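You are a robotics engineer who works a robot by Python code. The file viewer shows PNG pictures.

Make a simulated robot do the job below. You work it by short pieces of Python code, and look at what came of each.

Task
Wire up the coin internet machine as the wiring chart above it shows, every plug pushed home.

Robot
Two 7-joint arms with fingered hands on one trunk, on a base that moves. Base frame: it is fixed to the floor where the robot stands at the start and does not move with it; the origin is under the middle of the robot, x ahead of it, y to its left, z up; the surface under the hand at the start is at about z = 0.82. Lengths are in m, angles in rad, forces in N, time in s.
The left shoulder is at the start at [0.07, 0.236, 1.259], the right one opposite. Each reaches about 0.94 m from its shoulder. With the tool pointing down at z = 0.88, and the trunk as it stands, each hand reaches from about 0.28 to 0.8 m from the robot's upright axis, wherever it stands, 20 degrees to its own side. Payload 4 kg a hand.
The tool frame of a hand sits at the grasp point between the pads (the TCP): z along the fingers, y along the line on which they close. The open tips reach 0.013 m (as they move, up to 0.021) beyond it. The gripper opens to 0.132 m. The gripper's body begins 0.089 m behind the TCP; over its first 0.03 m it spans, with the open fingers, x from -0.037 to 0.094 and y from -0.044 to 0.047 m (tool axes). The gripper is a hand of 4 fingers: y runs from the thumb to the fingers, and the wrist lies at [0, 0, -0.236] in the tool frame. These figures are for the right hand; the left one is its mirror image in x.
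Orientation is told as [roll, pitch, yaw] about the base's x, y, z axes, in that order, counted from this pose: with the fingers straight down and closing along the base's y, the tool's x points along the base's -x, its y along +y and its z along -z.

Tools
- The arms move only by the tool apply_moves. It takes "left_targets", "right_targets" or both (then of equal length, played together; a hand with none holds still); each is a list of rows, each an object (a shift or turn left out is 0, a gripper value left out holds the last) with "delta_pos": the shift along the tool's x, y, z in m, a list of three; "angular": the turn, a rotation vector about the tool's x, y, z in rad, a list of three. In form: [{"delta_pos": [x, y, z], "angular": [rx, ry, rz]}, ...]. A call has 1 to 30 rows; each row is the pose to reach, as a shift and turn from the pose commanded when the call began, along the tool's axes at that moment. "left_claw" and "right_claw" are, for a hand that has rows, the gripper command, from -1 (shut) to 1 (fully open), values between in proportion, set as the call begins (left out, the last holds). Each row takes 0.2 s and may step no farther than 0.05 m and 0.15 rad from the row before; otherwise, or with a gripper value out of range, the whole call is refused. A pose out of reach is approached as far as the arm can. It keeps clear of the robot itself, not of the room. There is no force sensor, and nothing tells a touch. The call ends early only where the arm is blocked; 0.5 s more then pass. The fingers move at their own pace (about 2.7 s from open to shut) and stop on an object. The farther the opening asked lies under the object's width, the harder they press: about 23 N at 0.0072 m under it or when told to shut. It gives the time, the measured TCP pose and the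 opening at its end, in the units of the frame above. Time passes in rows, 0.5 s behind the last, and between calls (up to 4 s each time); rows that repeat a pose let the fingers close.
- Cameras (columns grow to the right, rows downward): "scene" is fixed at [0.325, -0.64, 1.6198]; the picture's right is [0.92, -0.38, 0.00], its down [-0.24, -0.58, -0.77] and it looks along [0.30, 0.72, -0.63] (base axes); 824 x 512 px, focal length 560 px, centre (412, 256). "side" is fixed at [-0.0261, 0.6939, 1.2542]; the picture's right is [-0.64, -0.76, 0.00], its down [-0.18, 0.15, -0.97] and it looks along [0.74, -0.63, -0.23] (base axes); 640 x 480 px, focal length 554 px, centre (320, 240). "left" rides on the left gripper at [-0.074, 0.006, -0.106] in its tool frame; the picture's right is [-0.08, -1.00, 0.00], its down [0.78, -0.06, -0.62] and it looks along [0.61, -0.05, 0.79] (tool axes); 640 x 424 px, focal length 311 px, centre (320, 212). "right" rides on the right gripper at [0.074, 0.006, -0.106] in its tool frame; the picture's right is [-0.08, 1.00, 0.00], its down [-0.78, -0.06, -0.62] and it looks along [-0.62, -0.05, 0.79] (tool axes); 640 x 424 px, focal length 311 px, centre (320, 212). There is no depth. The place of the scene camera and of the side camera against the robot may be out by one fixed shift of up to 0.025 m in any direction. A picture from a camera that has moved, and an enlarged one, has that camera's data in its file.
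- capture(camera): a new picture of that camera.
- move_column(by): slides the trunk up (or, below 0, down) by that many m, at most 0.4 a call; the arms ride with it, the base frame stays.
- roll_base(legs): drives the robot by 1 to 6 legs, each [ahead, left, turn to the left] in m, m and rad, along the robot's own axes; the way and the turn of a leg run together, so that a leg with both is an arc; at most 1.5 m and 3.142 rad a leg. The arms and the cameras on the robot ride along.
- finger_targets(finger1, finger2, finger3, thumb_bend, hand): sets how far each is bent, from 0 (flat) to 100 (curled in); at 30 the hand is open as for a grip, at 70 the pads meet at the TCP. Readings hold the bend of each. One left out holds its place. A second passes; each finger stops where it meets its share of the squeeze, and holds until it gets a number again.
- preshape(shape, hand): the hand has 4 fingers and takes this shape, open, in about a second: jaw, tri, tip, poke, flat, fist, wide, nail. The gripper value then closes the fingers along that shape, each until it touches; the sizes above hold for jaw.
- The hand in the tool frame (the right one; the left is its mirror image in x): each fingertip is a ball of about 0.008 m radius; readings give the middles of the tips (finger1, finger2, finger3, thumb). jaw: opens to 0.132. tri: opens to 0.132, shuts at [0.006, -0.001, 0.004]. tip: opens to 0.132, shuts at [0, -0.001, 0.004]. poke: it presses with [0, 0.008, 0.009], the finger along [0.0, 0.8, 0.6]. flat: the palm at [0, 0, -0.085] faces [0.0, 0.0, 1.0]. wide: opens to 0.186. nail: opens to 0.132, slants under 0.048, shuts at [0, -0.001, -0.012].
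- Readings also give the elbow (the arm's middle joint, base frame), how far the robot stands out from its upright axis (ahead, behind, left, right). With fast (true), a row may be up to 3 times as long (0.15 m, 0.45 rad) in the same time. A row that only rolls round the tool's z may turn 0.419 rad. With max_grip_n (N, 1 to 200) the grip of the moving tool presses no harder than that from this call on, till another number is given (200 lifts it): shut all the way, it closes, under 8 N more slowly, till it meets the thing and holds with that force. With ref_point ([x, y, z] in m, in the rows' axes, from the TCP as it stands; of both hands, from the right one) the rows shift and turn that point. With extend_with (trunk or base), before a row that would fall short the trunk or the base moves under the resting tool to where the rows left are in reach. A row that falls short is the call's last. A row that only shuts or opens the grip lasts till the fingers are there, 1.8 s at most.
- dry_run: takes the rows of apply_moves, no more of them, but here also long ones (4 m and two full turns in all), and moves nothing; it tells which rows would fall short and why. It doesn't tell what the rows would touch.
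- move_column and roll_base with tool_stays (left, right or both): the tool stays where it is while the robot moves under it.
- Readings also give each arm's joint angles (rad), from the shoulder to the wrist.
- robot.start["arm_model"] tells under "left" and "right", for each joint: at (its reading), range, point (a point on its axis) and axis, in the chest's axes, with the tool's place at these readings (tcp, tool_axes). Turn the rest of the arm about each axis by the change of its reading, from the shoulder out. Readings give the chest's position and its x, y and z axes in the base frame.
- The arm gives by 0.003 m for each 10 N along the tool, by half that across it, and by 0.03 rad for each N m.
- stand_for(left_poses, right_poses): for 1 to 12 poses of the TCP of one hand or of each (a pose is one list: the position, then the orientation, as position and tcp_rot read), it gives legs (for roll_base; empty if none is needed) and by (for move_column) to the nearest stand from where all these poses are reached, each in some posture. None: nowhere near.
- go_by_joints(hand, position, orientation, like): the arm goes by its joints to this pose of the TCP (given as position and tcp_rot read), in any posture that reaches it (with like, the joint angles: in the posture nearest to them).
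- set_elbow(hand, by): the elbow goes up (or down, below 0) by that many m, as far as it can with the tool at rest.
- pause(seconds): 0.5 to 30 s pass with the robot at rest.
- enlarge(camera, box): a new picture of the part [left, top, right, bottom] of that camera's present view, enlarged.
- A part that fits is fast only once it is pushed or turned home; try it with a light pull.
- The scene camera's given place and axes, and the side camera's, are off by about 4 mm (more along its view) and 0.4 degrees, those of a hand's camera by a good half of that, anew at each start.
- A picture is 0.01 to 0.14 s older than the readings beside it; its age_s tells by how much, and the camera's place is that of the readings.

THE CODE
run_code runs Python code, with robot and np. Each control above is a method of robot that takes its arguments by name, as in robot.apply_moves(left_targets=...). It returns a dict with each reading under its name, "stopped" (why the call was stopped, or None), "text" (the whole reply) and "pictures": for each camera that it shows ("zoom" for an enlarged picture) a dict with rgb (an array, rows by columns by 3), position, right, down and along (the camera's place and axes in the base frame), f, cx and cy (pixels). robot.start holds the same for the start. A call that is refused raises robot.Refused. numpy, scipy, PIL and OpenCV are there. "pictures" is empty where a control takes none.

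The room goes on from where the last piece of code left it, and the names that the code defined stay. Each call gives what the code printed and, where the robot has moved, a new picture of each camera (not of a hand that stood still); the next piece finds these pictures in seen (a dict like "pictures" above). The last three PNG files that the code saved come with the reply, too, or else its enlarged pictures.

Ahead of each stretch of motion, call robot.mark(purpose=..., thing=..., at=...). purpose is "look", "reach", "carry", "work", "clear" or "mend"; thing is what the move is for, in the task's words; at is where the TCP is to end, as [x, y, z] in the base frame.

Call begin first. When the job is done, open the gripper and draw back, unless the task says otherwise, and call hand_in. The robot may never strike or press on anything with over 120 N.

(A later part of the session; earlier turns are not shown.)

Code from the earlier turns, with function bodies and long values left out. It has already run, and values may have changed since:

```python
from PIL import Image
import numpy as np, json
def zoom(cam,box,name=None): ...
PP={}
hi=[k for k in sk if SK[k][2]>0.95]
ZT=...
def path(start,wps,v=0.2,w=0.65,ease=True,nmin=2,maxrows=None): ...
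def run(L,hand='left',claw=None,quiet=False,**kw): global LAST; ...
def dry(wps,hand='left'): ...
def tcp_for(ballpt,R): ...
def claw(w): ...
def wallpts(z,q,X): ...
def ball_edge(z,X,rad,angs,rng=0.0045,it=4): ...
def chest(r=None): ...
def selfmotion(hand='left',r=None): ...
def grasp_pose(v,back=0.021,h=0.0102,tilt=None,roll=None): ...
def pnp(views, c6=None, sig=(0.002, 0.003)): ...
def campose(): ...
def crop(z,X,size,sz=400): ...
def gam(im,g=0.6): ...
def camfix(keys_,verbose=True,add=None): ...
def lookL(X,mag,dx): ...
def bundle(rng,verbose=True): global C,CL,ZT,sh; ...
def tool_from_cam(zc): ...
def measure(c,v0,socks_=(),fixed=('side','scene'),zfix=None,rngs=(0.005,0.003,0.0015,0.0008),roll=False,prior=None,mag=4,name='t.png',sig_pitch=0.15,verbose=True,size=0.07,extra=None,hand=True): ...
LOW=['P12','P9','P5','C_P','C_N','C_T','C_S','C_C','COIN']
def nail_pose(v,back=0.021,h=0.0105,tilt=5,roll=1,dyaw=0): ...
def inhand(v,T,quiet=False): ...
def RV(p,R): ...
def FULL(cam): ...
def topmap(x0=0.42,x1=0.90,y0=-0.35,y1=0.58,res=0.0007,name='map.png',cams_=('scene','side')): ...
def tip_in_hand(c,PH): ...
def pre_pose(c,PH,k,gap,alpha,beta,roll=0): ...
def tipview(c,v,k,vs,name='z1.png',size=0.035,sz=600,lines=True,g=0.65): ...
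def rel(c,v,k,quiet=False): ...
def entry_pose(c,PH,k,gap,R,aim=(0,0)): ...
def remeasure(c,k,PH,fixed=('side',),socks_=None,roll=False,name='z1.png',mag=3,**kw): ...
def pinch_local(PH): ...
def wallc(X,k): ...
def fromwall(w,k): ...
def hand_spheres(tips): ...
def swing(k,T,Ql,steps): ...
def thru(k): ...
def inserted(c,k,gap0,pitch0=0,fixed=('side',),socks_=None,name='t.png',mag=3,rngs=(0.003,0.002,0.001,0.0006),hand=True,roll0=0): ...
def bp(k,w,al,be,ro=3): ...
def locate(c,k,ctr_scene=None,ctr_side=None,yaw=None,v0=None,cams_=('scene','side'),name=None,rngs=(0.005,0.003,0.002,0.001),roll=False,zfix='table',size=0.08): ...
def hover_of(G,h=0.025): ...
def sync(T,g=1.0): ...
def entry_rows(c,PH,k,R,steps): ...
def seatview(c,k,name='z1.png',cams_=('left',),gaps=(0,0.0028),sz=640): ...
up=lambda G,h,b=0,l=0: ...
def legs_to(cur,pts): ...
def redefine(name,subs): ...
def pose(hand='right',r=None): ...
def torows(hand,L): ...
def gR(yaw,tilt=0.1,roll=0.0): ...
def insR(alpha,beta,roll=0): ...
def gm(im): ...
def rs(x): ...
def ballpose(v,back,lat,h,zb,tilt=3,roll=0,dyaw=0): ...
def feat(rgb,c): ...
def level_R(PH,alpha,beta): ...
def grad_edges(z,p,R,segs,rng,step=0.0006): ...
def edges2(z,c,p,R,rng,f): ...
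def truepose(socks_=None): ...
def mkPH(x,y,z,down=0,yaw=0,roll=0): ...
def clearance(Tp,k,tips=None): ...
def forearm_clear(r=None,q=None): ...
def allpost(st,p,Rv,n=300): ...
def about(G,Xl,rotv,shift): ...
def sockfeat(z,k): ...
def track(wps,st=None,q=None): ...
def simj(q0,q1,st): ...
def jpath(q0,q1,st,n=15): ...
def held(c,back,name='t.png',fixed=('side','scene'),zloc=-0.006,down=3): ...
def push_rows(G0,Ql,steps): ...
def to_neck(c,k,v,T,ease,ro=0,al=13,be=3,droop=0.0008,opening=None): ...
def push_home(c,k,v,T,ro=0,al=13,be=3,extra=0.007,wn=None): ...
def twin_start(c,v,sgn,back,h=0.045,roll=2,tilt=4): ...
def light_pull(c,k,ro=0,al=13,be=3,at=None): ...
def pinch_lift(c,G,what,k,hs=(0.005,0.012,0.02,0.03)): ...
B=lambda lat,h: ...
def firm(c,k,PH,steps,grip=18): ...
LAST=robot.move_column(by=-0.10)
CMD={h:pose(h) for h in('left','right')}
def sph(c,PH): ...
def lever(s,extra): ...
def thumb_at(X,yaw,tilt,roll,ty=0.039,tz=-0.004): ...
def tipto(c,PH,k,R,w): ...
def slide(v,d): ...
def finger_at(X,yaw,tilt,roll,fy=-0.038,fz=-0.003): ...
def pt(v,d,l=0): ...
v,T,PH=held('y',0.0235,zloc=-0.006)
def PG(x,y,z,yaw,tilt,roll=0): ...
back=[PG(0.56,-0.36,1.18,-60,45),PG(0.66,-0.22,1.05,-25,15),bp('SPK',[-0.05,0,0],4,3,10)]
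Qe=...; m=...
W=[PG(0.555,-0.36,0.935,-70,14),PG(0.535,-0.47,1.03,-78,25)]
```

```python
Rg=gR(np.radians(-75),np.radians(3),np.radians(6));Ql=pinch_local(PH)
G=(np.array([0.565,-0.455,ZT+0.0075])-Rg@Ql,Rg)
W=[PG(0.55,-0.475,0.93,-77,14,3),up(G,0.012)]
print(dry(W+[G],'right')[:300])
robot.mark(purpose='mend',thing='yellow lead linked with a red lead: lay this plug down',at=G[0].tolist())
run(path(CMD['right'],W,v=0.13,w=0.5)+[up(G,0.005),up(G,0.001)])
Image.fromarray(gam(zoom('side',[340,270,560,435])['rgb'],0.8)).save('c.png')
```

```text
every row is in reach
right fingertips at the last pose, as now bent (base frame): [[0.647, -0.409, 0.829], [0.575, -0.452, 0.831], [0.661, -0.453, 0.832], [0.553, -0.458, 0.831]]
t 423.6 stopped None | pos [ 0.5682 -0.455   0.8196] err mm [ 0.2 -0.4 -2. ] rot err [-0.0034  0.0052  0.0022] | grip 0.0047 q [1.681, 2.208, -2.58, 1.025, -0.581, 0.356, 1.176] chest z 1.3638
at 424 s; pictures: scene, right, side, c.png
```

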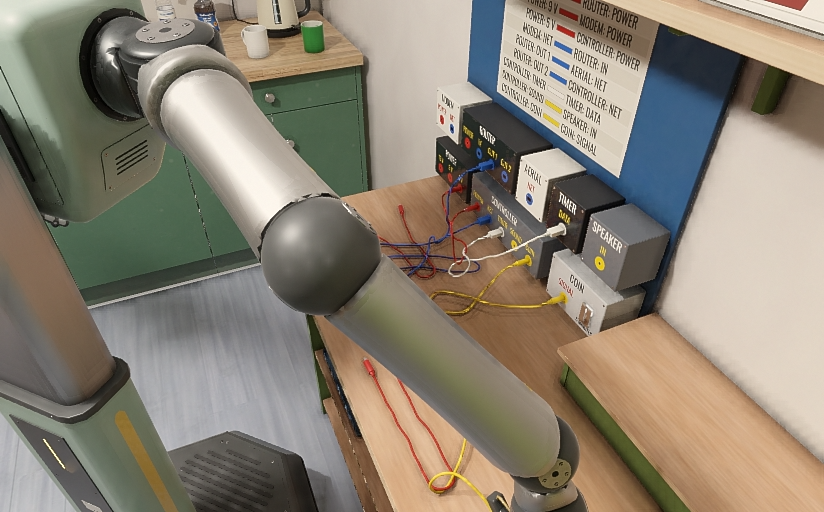

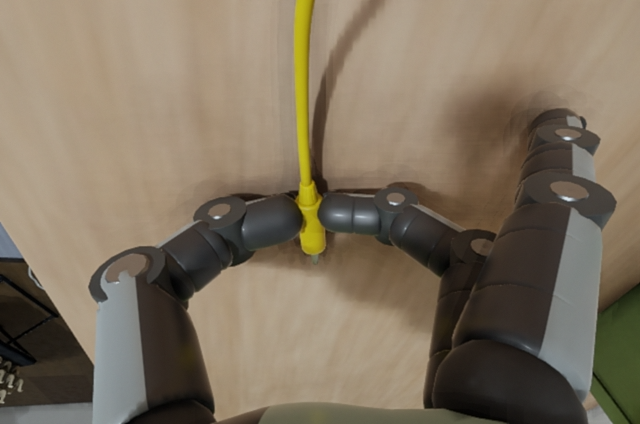

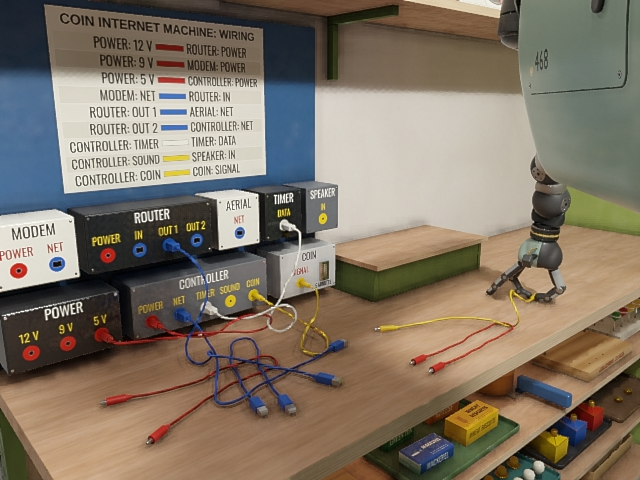

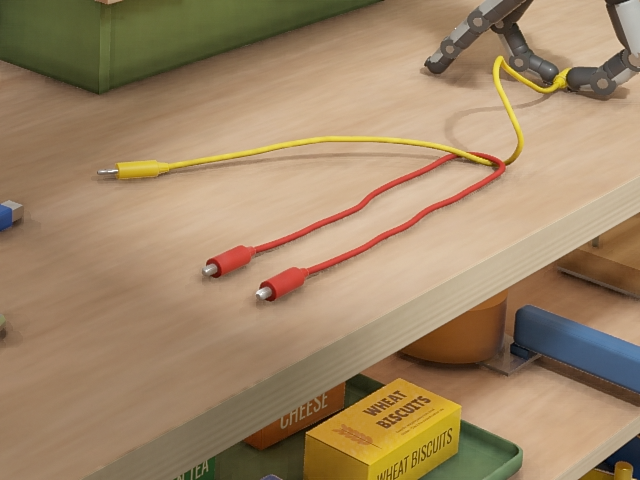

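```python
ims=[locate('r','R2b',ctr_side=(436,368),yaw=92,rngs=(0.006,0.004,0.002,0.001)),locate('r','R2a',ctr_side=(418,359),yaw=92,cams_=('side','side'),rngs=(0.006,0.004,0.002,0.001)),locate('y','Y2a',ctr_side=(386,327),yaw=55,cams_=('side','side'),rngs=(0.006,0.004,0.002,0.001))]
Image.fromarray(np.vstack([np.array(i) for i in ims])).save('a.png')
```

```text
R2b [0.4861 0.0005 0.8259] [93.5 -1.   0. ] [(62, 0.09), (58, 0.17)]
R2a [0.5243 0.0021 0.8264] [94.2 -2.2 -0. ] [(55, 0.18), (57, 0.18)]
Y2a [ 0.6668 -0.063   0.8241] [49.   5.1  0. ] [(56, 0.02), (61, 0.03)]
at 424 s; pictures: a.png
```

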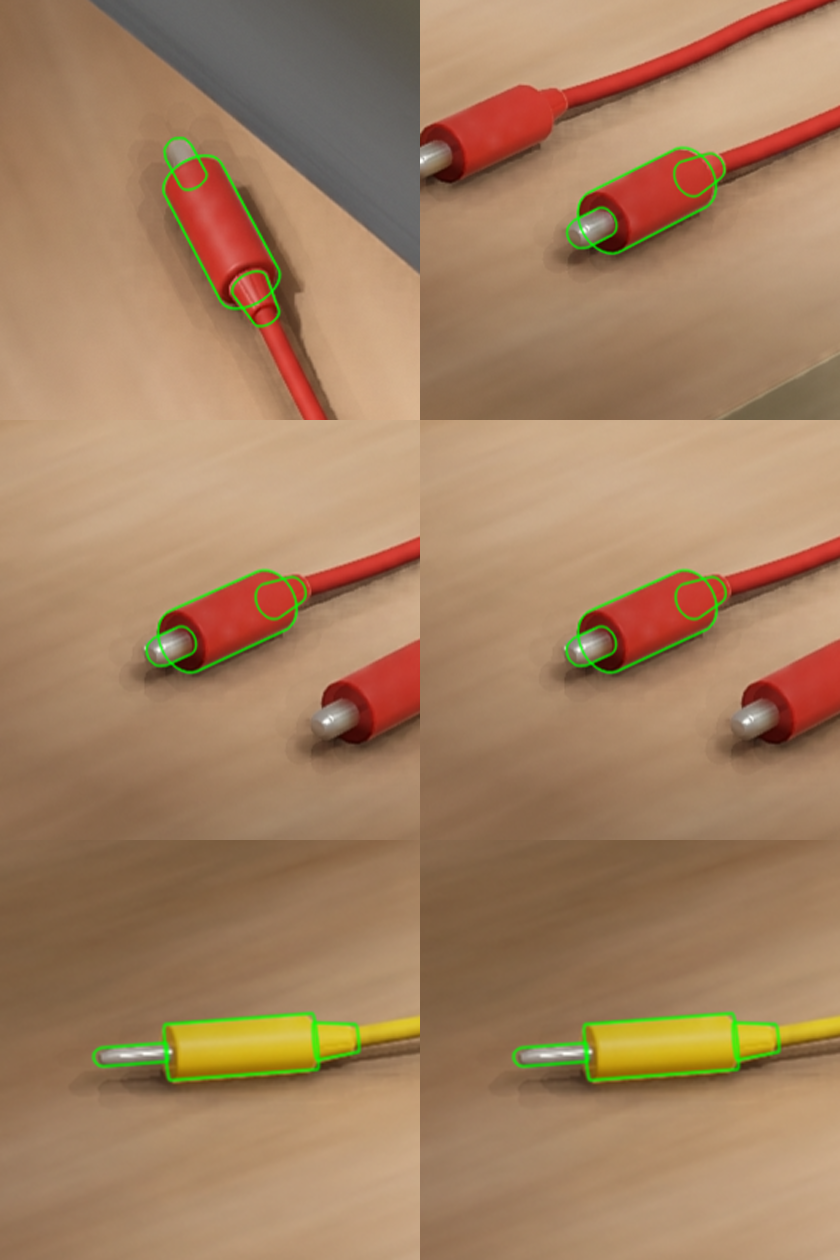

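```python
v=PP['R2b'].copy();v[4]=0
Hv,lat0=twin_start('r',v,-1,0.022,h=0.04,roll=0,tilt=3)
G0=CMD['right']
W=[up(G0,0.045),PG(0.56,-0.34,0.97,-35,3),PG(0.51,-0.13,0.95,55,3),up(Hv,0.03),Hv]
print(dry(W,'right')[:300],track(W))
robot.mark(purpose='clear',thing='plug of the second yellow lead',at=W[0][0].tolist())
run([G0]*3,claw=claw(0.026),max_grip_n=200,quiet=True)
robot.mark(purpose='mend',thing='red lead linked with the yellow one: take its upper end',at=Hv[0].tolist())
L=path(G0,W,v=0.18,w=0.7);run(L[:4],quiet=True);run(L[4:],claw=claw(0.06))
v,T,vs=measure('r',v,LOW+hi,zfix=ZT+0.0057,mag=2.5,rngs=(0.004,0.002,0.0012,0.0008))
```

```text
every row is in reach
right fingertips at the last pose, as now bent (base frame): [[0.377, -0.051, 0.855], [0.456, -0.024, 0.866], [0.371, -0.005, 0.859], [0.478, -0.022, 0.868]] (array([ 0.26,  1.77, -1.57,  2.35, -0.26, -0.53, -0.69]), np.float64(0.04))
t 432.0 stopped None | pos [ 0.4617 -0.0214  0.8546] err mm [-2.   1.3 -1.5] rot err [-0.0013 -0.0011  0.0015] | grip 0.0598 q [0.799, 1.81, -2.032, 2.358, -0.37, -0.536, -0.735] chest z 1.361
plug [0.4863 0.0008 0.8258] [92.8 -0.3  0. ] [('right', 95, 0.13), ('side', 59, 0.14), ('scene', 48, 0.13)] sockets []
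tcp [ 0.4639 -0.0238  0.8553] vs cmd mm [ 0.2 -1.  -0.8] [-0.0014 -0.0015  0.0005]
at 432 s; pictures: scene, right, side, t.png
```

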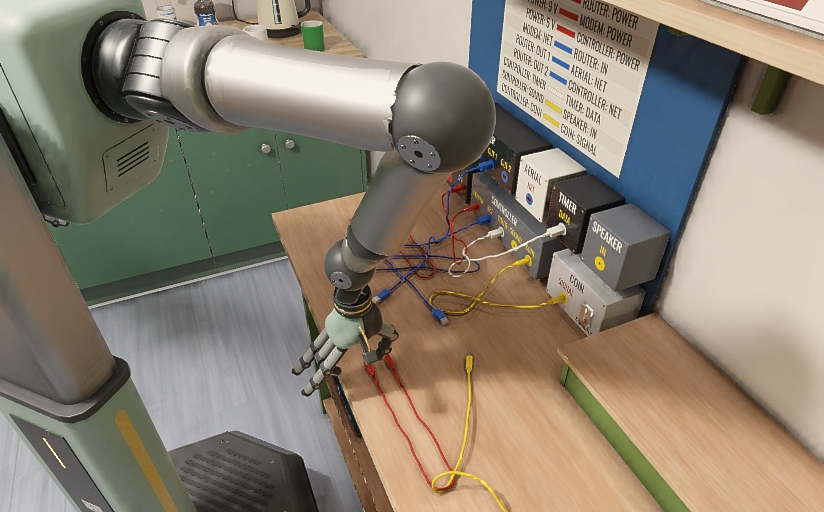

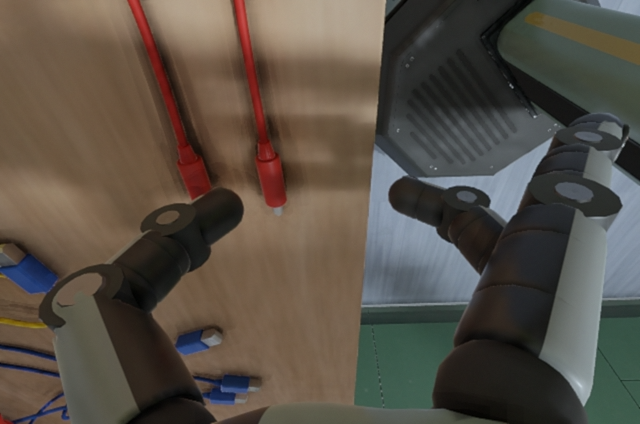

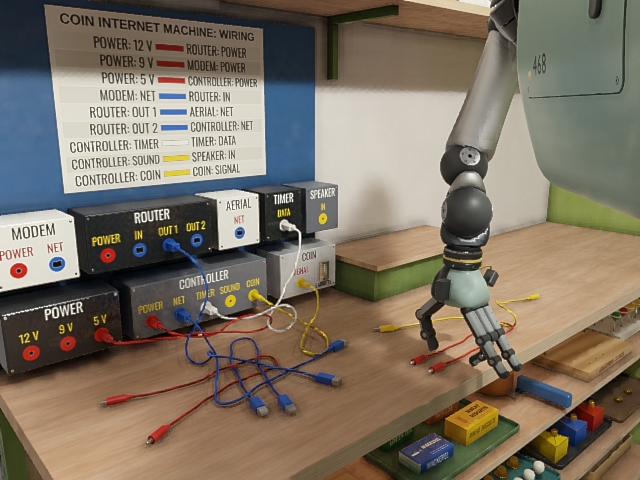

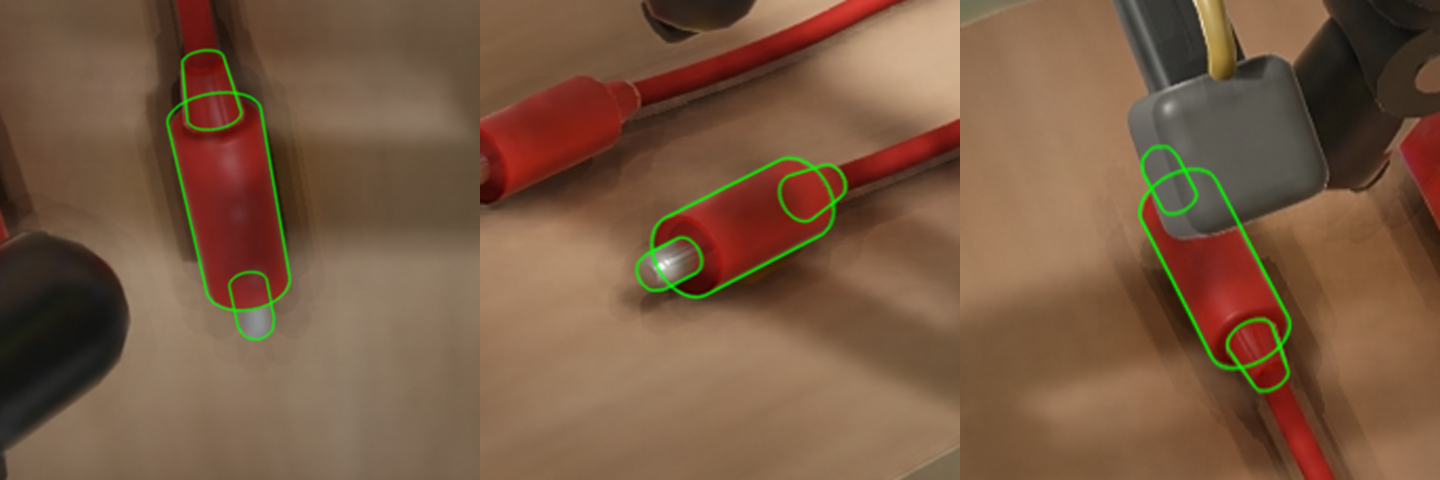

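```python
sync(T,0.7)
def twin_down(c,v,lat0,back,roll=1,tilt=3,h=0.0115,opening=0.024):
    A1=ballpose(v,back,lat0,h,-0.004,tilt=tilt,roll=roll);A2=ballpose(v,back,lat0*0.15,h-0.0004,-0.004,tilt=tilt,roll=roll)
    run(path(CMD['right'],[A1],v=0.045,nmin=4)+path(A1,[A2],v=0.045,nmin=3),quiet=True)
    Z=lambda zb:ballpose(v,back,0,h,zb,tilt=tilt,roll=roll+1)
    run([Z(-0.005),Z(-0.008),Z(-0.0105),Z(-0.012)],claw=claw(opening))
twin_down('r',v,lat0,0.022)
v,T,vs=measure('r',v,LOW+hi,zfix=ZT+0.0057,mag=3,rngs=(0.003,0.002,0.0012,0.0008));inhand(v,T);
```

```text
t 436.2 stopped None | pos [ 0.487  -0.0191  0.8194] err mm [ 1.1  1.5 -0.2] rot err [ 0.0028 -0.0018  0.0006] | grip 0.0169 q [0.799, 1.703, -2.012, 2.215, -0.389, -0.447, -0.681] chest z 1.3607
plug [0.4873 0.0009 0.8258] [93.9 -0.6  0. ] [('right', 121, 0.19), ('side', 61, 0.1), ('scene', 58, 0.14)] sockets []
tcp [ 0.4867 -0.0202  0.8214] vs cmd mm [0.8 0.4 1.8] [ 0.0021 -0.0004  0.0007]
in hand: shoulder [21.4  1.5 -3.2] axis at pinch (y,z) mm [ 1.9 -4.2] nose-down 2.5 yaw(to fingers) -1.1
at 437 s; pictures: scene, right, side, t.png
```

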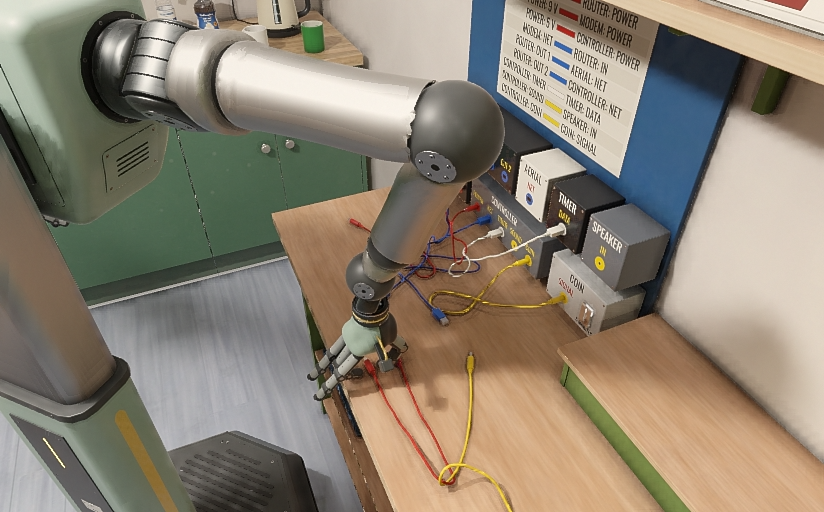

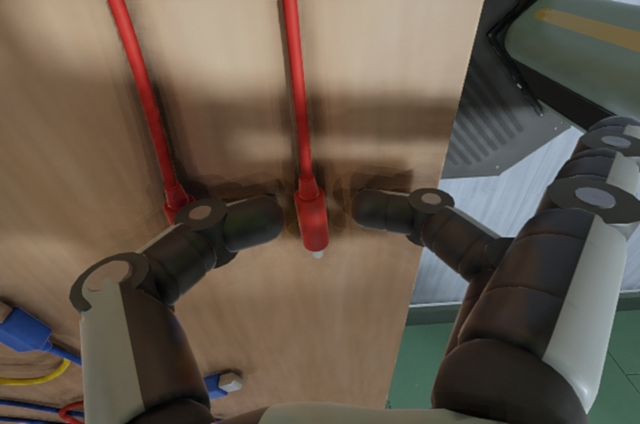

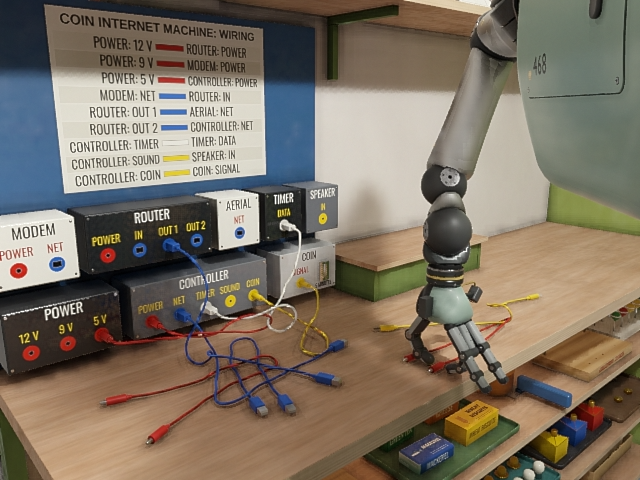

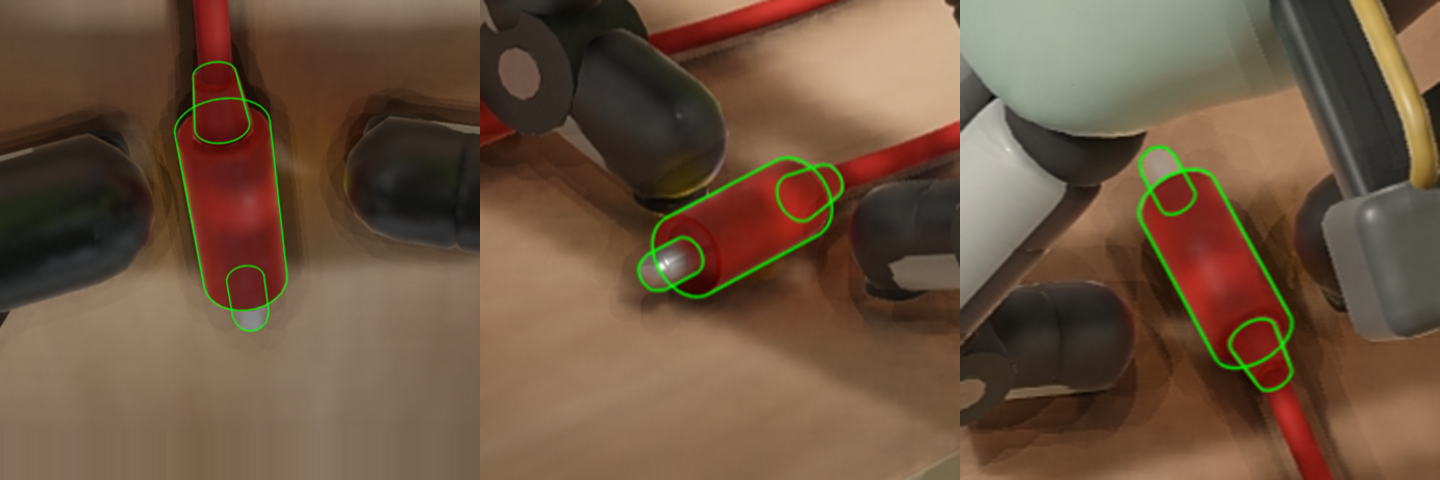

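```python
sync(T,0.8)
G=ballpose(v,0.021,0,0.0092,-0.012,tilt=3,roll=2)
run([G],quiet=True);run([G]*3,claw=-1,max_grip_n=5,quiet=True)
Rg=gR(np.radians(2),np.radians(3),np.radians(6));Ge=(np.array([0.705,-0.245,ZT+0.009])-Rg@np.array([0,0.002,-0.0068]),Rg)
robot.mark(purpose='mend',thing='red lead: lift its end over the yellow cord to unlink them',at=Ge[0].tolist())
run([up(G,h) for h in(0.005,0.012,0.02,0.03)]);print(LAST['right_fingertips'])
W=[PG(0.53,-0.04,0.905,82,6,2),PG(0.63,-0.09,0.925,52,8,3),PG(0.695,-0.20,0.89,15,6,5),up(Ge,0.012)]
print(dry(W+[Ge],'right')[:300])
assert 0.003<LAST['right_grip_width']<0.009
run(path(CMD['right'],W,v=0.13,w=0.6)+[up(Ge,0.005),up(Ge,0.001)])
Image.fromarray(gam(zoom('side',[340,270,560,435])['rgb'],0.8)).save('c.png')
```

```text
t 439.8 stopped None | pos [ 0.487  -0.0189  0.8468] err mm [-0.2  0.6 -0.5] rot err [ 0.0025  0.0022 -0.0018] | grip 0.0069 q [0.901, 1.778, -2.033, 2.271, -0.49, -0.435, -0.686] chest z 1.364
[[0.0226, 0.0845, 0.0006], [-0.0002, 0.0094, -0.0108], [-0.0232, 0.0889, -0.0014], [0.0003, -0.016, -0.0132]]
every row is in reach
right fingertips at the last pose, as now bent (base frame): [[0.679, -0.159, 0.827], [0.704, -0.234, 0.832], [0.724, -0.153, 0.832], [0.704, -0.259, 0.832]]
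t 444.2 stopped None | pos [ 0.7042 -0.2416  0.8211] err mm [-1.1  0.7 -2.4] rot err [-0.0009  0.002  -0.0005] | grip 0.0067 q [1.175, 1.773, -2.295, 1.33, -0.379, 0.361, 0.503] chest z 1.3612
at 444 s; pictures: scene, right, side, c.png
```

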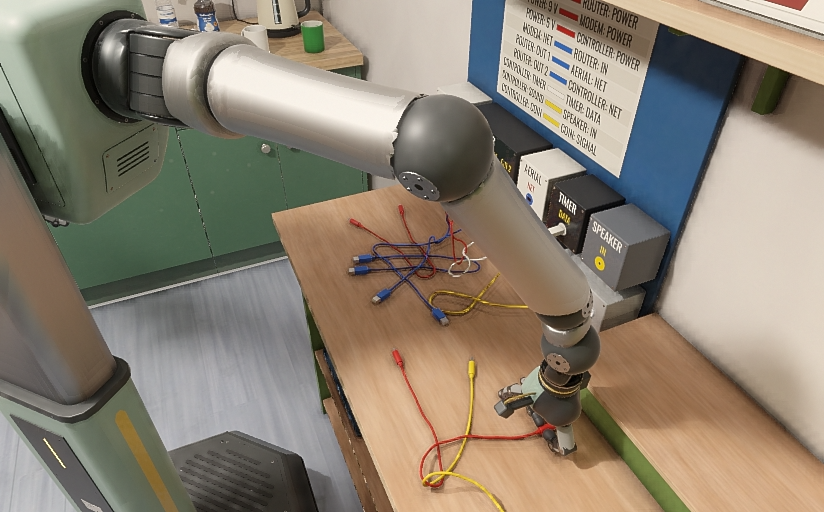

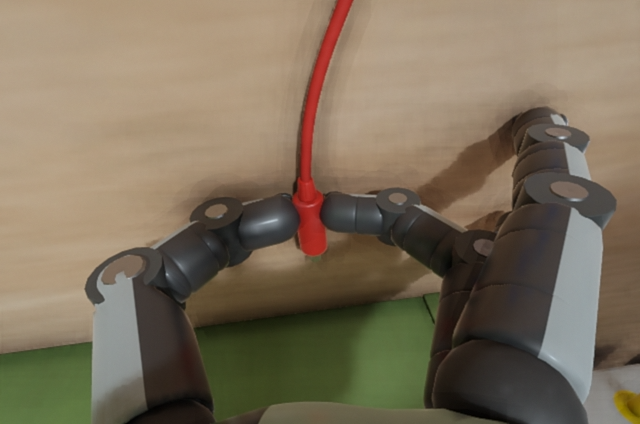

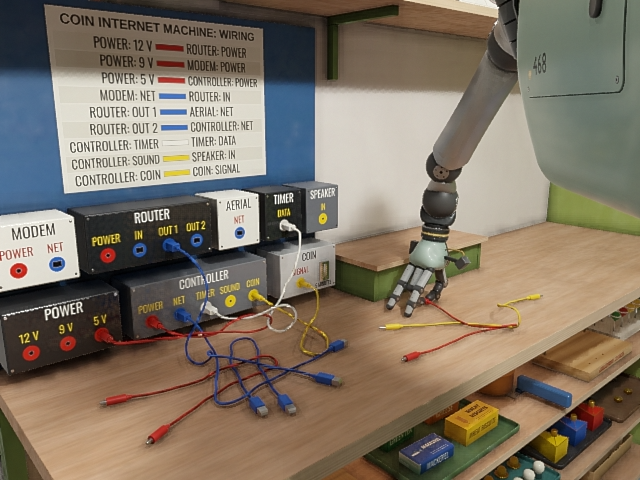

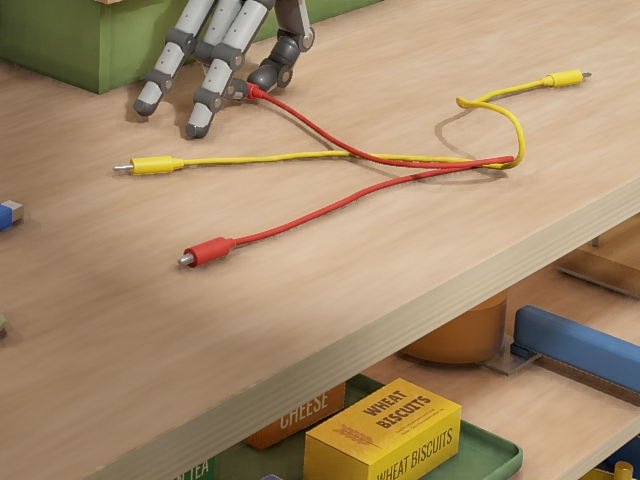

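```python
Image.fromarray(gam(zoom('scene',[400,420,520,510])['rgb'],0.8)).save('a.png')
Image.fromarray(gam(zoom('side',[455,295,535,345])['rgb'],0.8)).save('b.png')
topmap(0.42,0.78,-0.42,0.05,0.0006)
```

```text
at 445 s; pictures: a.png, b.png, map.png
```

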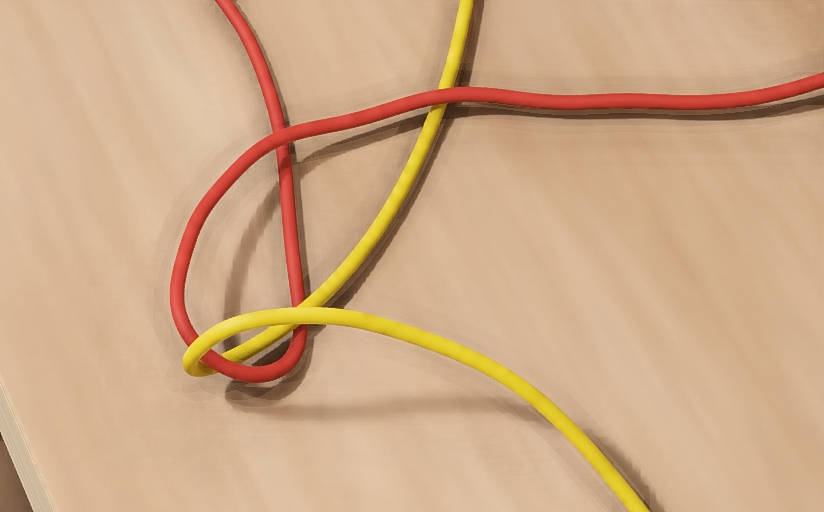

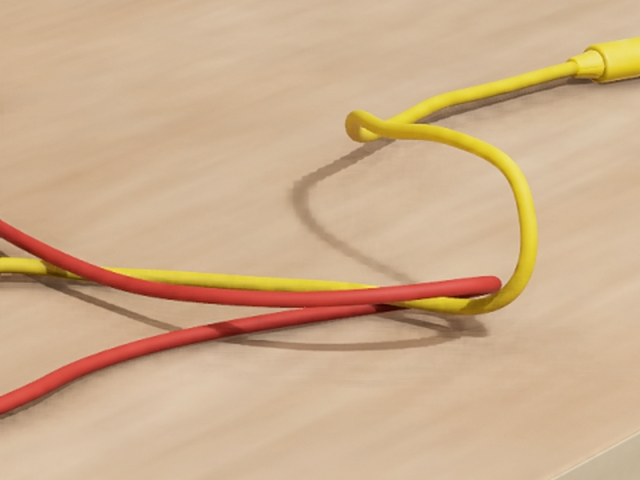

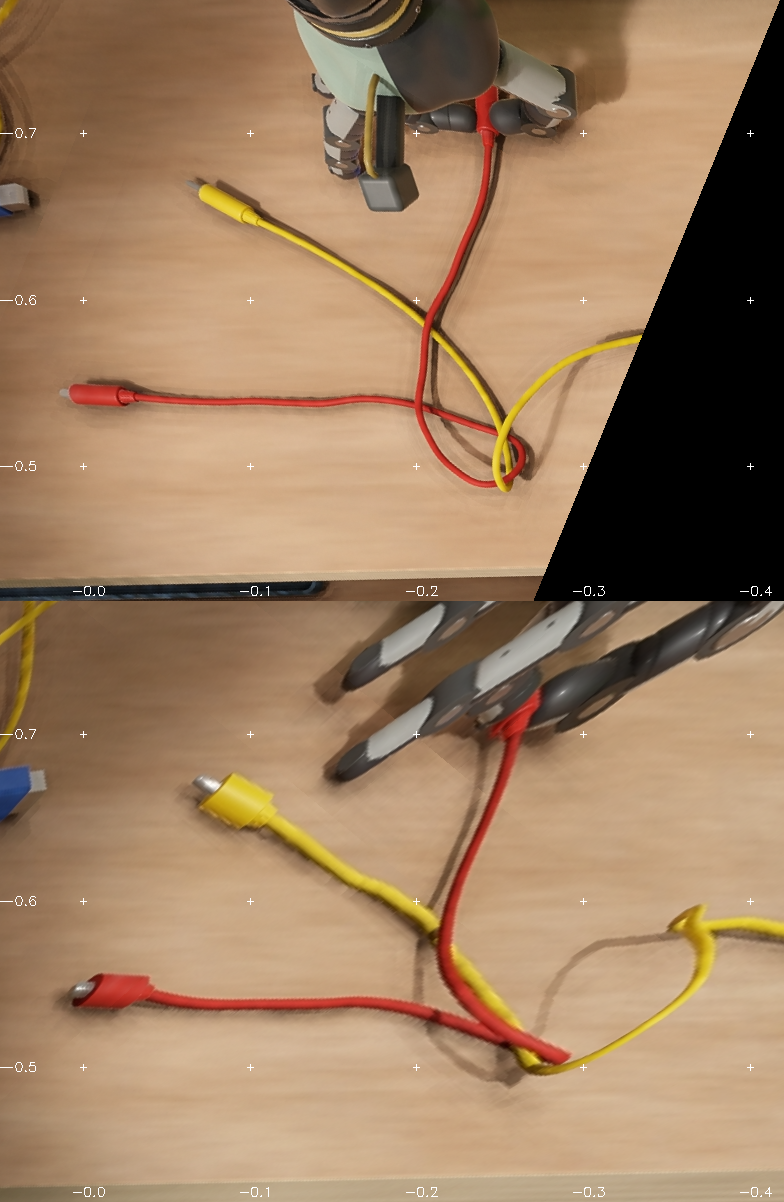

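```python
W=[PG(0.685,-0.265,0.90,-3,12,3),PG(0.675,-0.33,0.985,-22,25,0),PG(0.685,-0.385,0.98,-35,25,0)]
print(dry(W+[PG(0.70,-0.42,0.83,-40,12,7)],'right')[:300],track(W+[PG(0.70,-0.42,0.83,-40,12,7)]))
robot.mark(purpose='mend',thing='red lead: draw its loose bight off the yellow cord',at=W[-1][0].tolist())
run(path(CMD['right'],W,v=0.11,w=0.5))
Image.fromarray(gam(zoom('side',[400,250,560,370])['rgb'],0.8)).save('b.png')
Image.fromarray(gam(zoom('scene',[390,400,550,511])['rgb'],0.8)).save('a.png')
```

```text
every row is in reach
right fingertips at the last pose, as now bent (base frame): [[0.736, -0.341, 0.832], [0.702, -0.412, 0.84], [0.773, -0.367, 0.844], [0.686, -0.431, 0.839]] (array([ 1.61,  1.95, -2.57,  1.  , -0.31,  0.4 ,  0.94]), np.float64(-1.58))
t 448.4 stopped None | pos [ 0.6838 -0.3846  0.9778] err mm [-1.2  0.4 -2.2] rot err [-0.0007  0.0021 -0.003 ] | grip 0.0066 q [1.112, 2.311, -1.96, 1.674, -0.515, -0.087, 0.826] chest z 1.362
at 448 s; pictures: scene, right, side, b.png, a.png
```

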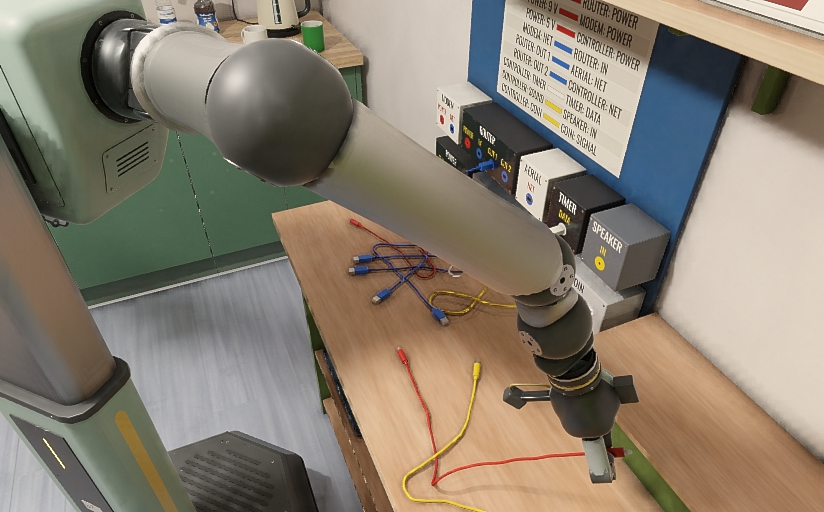

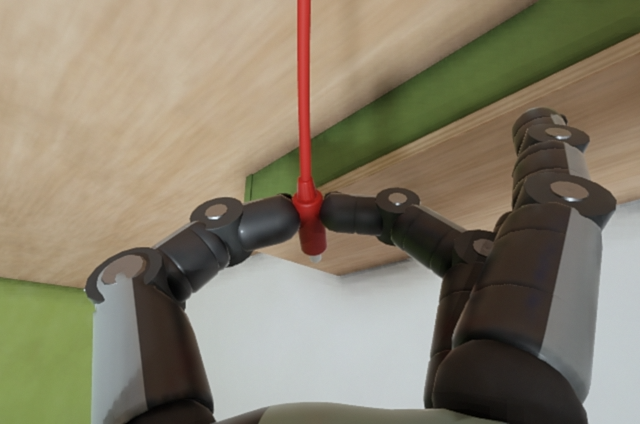

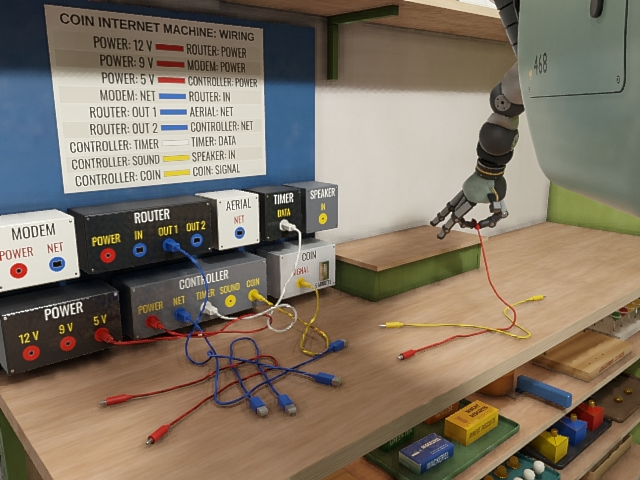

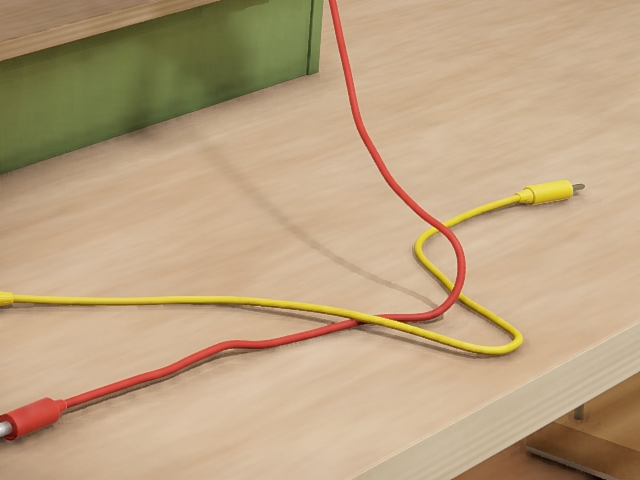

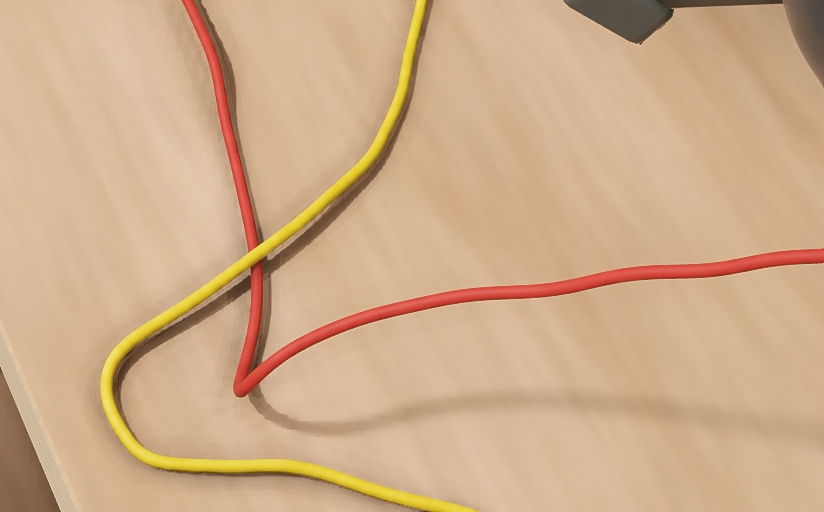

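```python
Rg=gR(np.radians(-32),np.radians(9),np.radians(7));Ge=(np.array([0.682,-0.372,ZT+0.0115])-Rg@np.array([0,0.002,-0.0068]),Rg)
W=[up(Ge,0.012)];print(dry(W+[Ge],'right')[:300])
robot.mark(purpose='mend',thing='red lead: lay its end down beyond the yellow cord',at=Ge[0].tolist())
run(path(CMD['right'],W,v=0.12,w=0.5)+[up(Ge,0.005),up(Ge,0.001)])
locate('y','Y2a',ctr_scene=(477,371),yaw=49,rngs=(0.006,0.004,0.002,0.001),name='a.png');
Image.fromarray(gam(zoom('side',[370,260,570,410])['rgb'],0.8)).save('b.png')
```

```text
every row is in reach
right fingertips at the last pose, as now bent (base frame): [[0.709, -0.286, 0.829], [0.686, -0.362, 0.835], [0.749, -0.307, 0.838], [0.673, -0.382, 0.834]]
t 450.9 stopped None | pos [ 0.6832 -0.3696  0.8236] err mm [-1.2  0.6 -2.5] rot err [-0.0009  0.0017 -0.0045] | grip 0.0063 q [1.676, 2.03, -2.58, 1.115, -0.489, 0.312, 0.693] chest z 1.3663
Y2a [ 0.6696 -0.0818  0.8254] [57.9 -0.1  0. ] [(63, 0.06), (60, 0.07)]
at 451 s; pictures: scene, right, side, a.png, b.png
```

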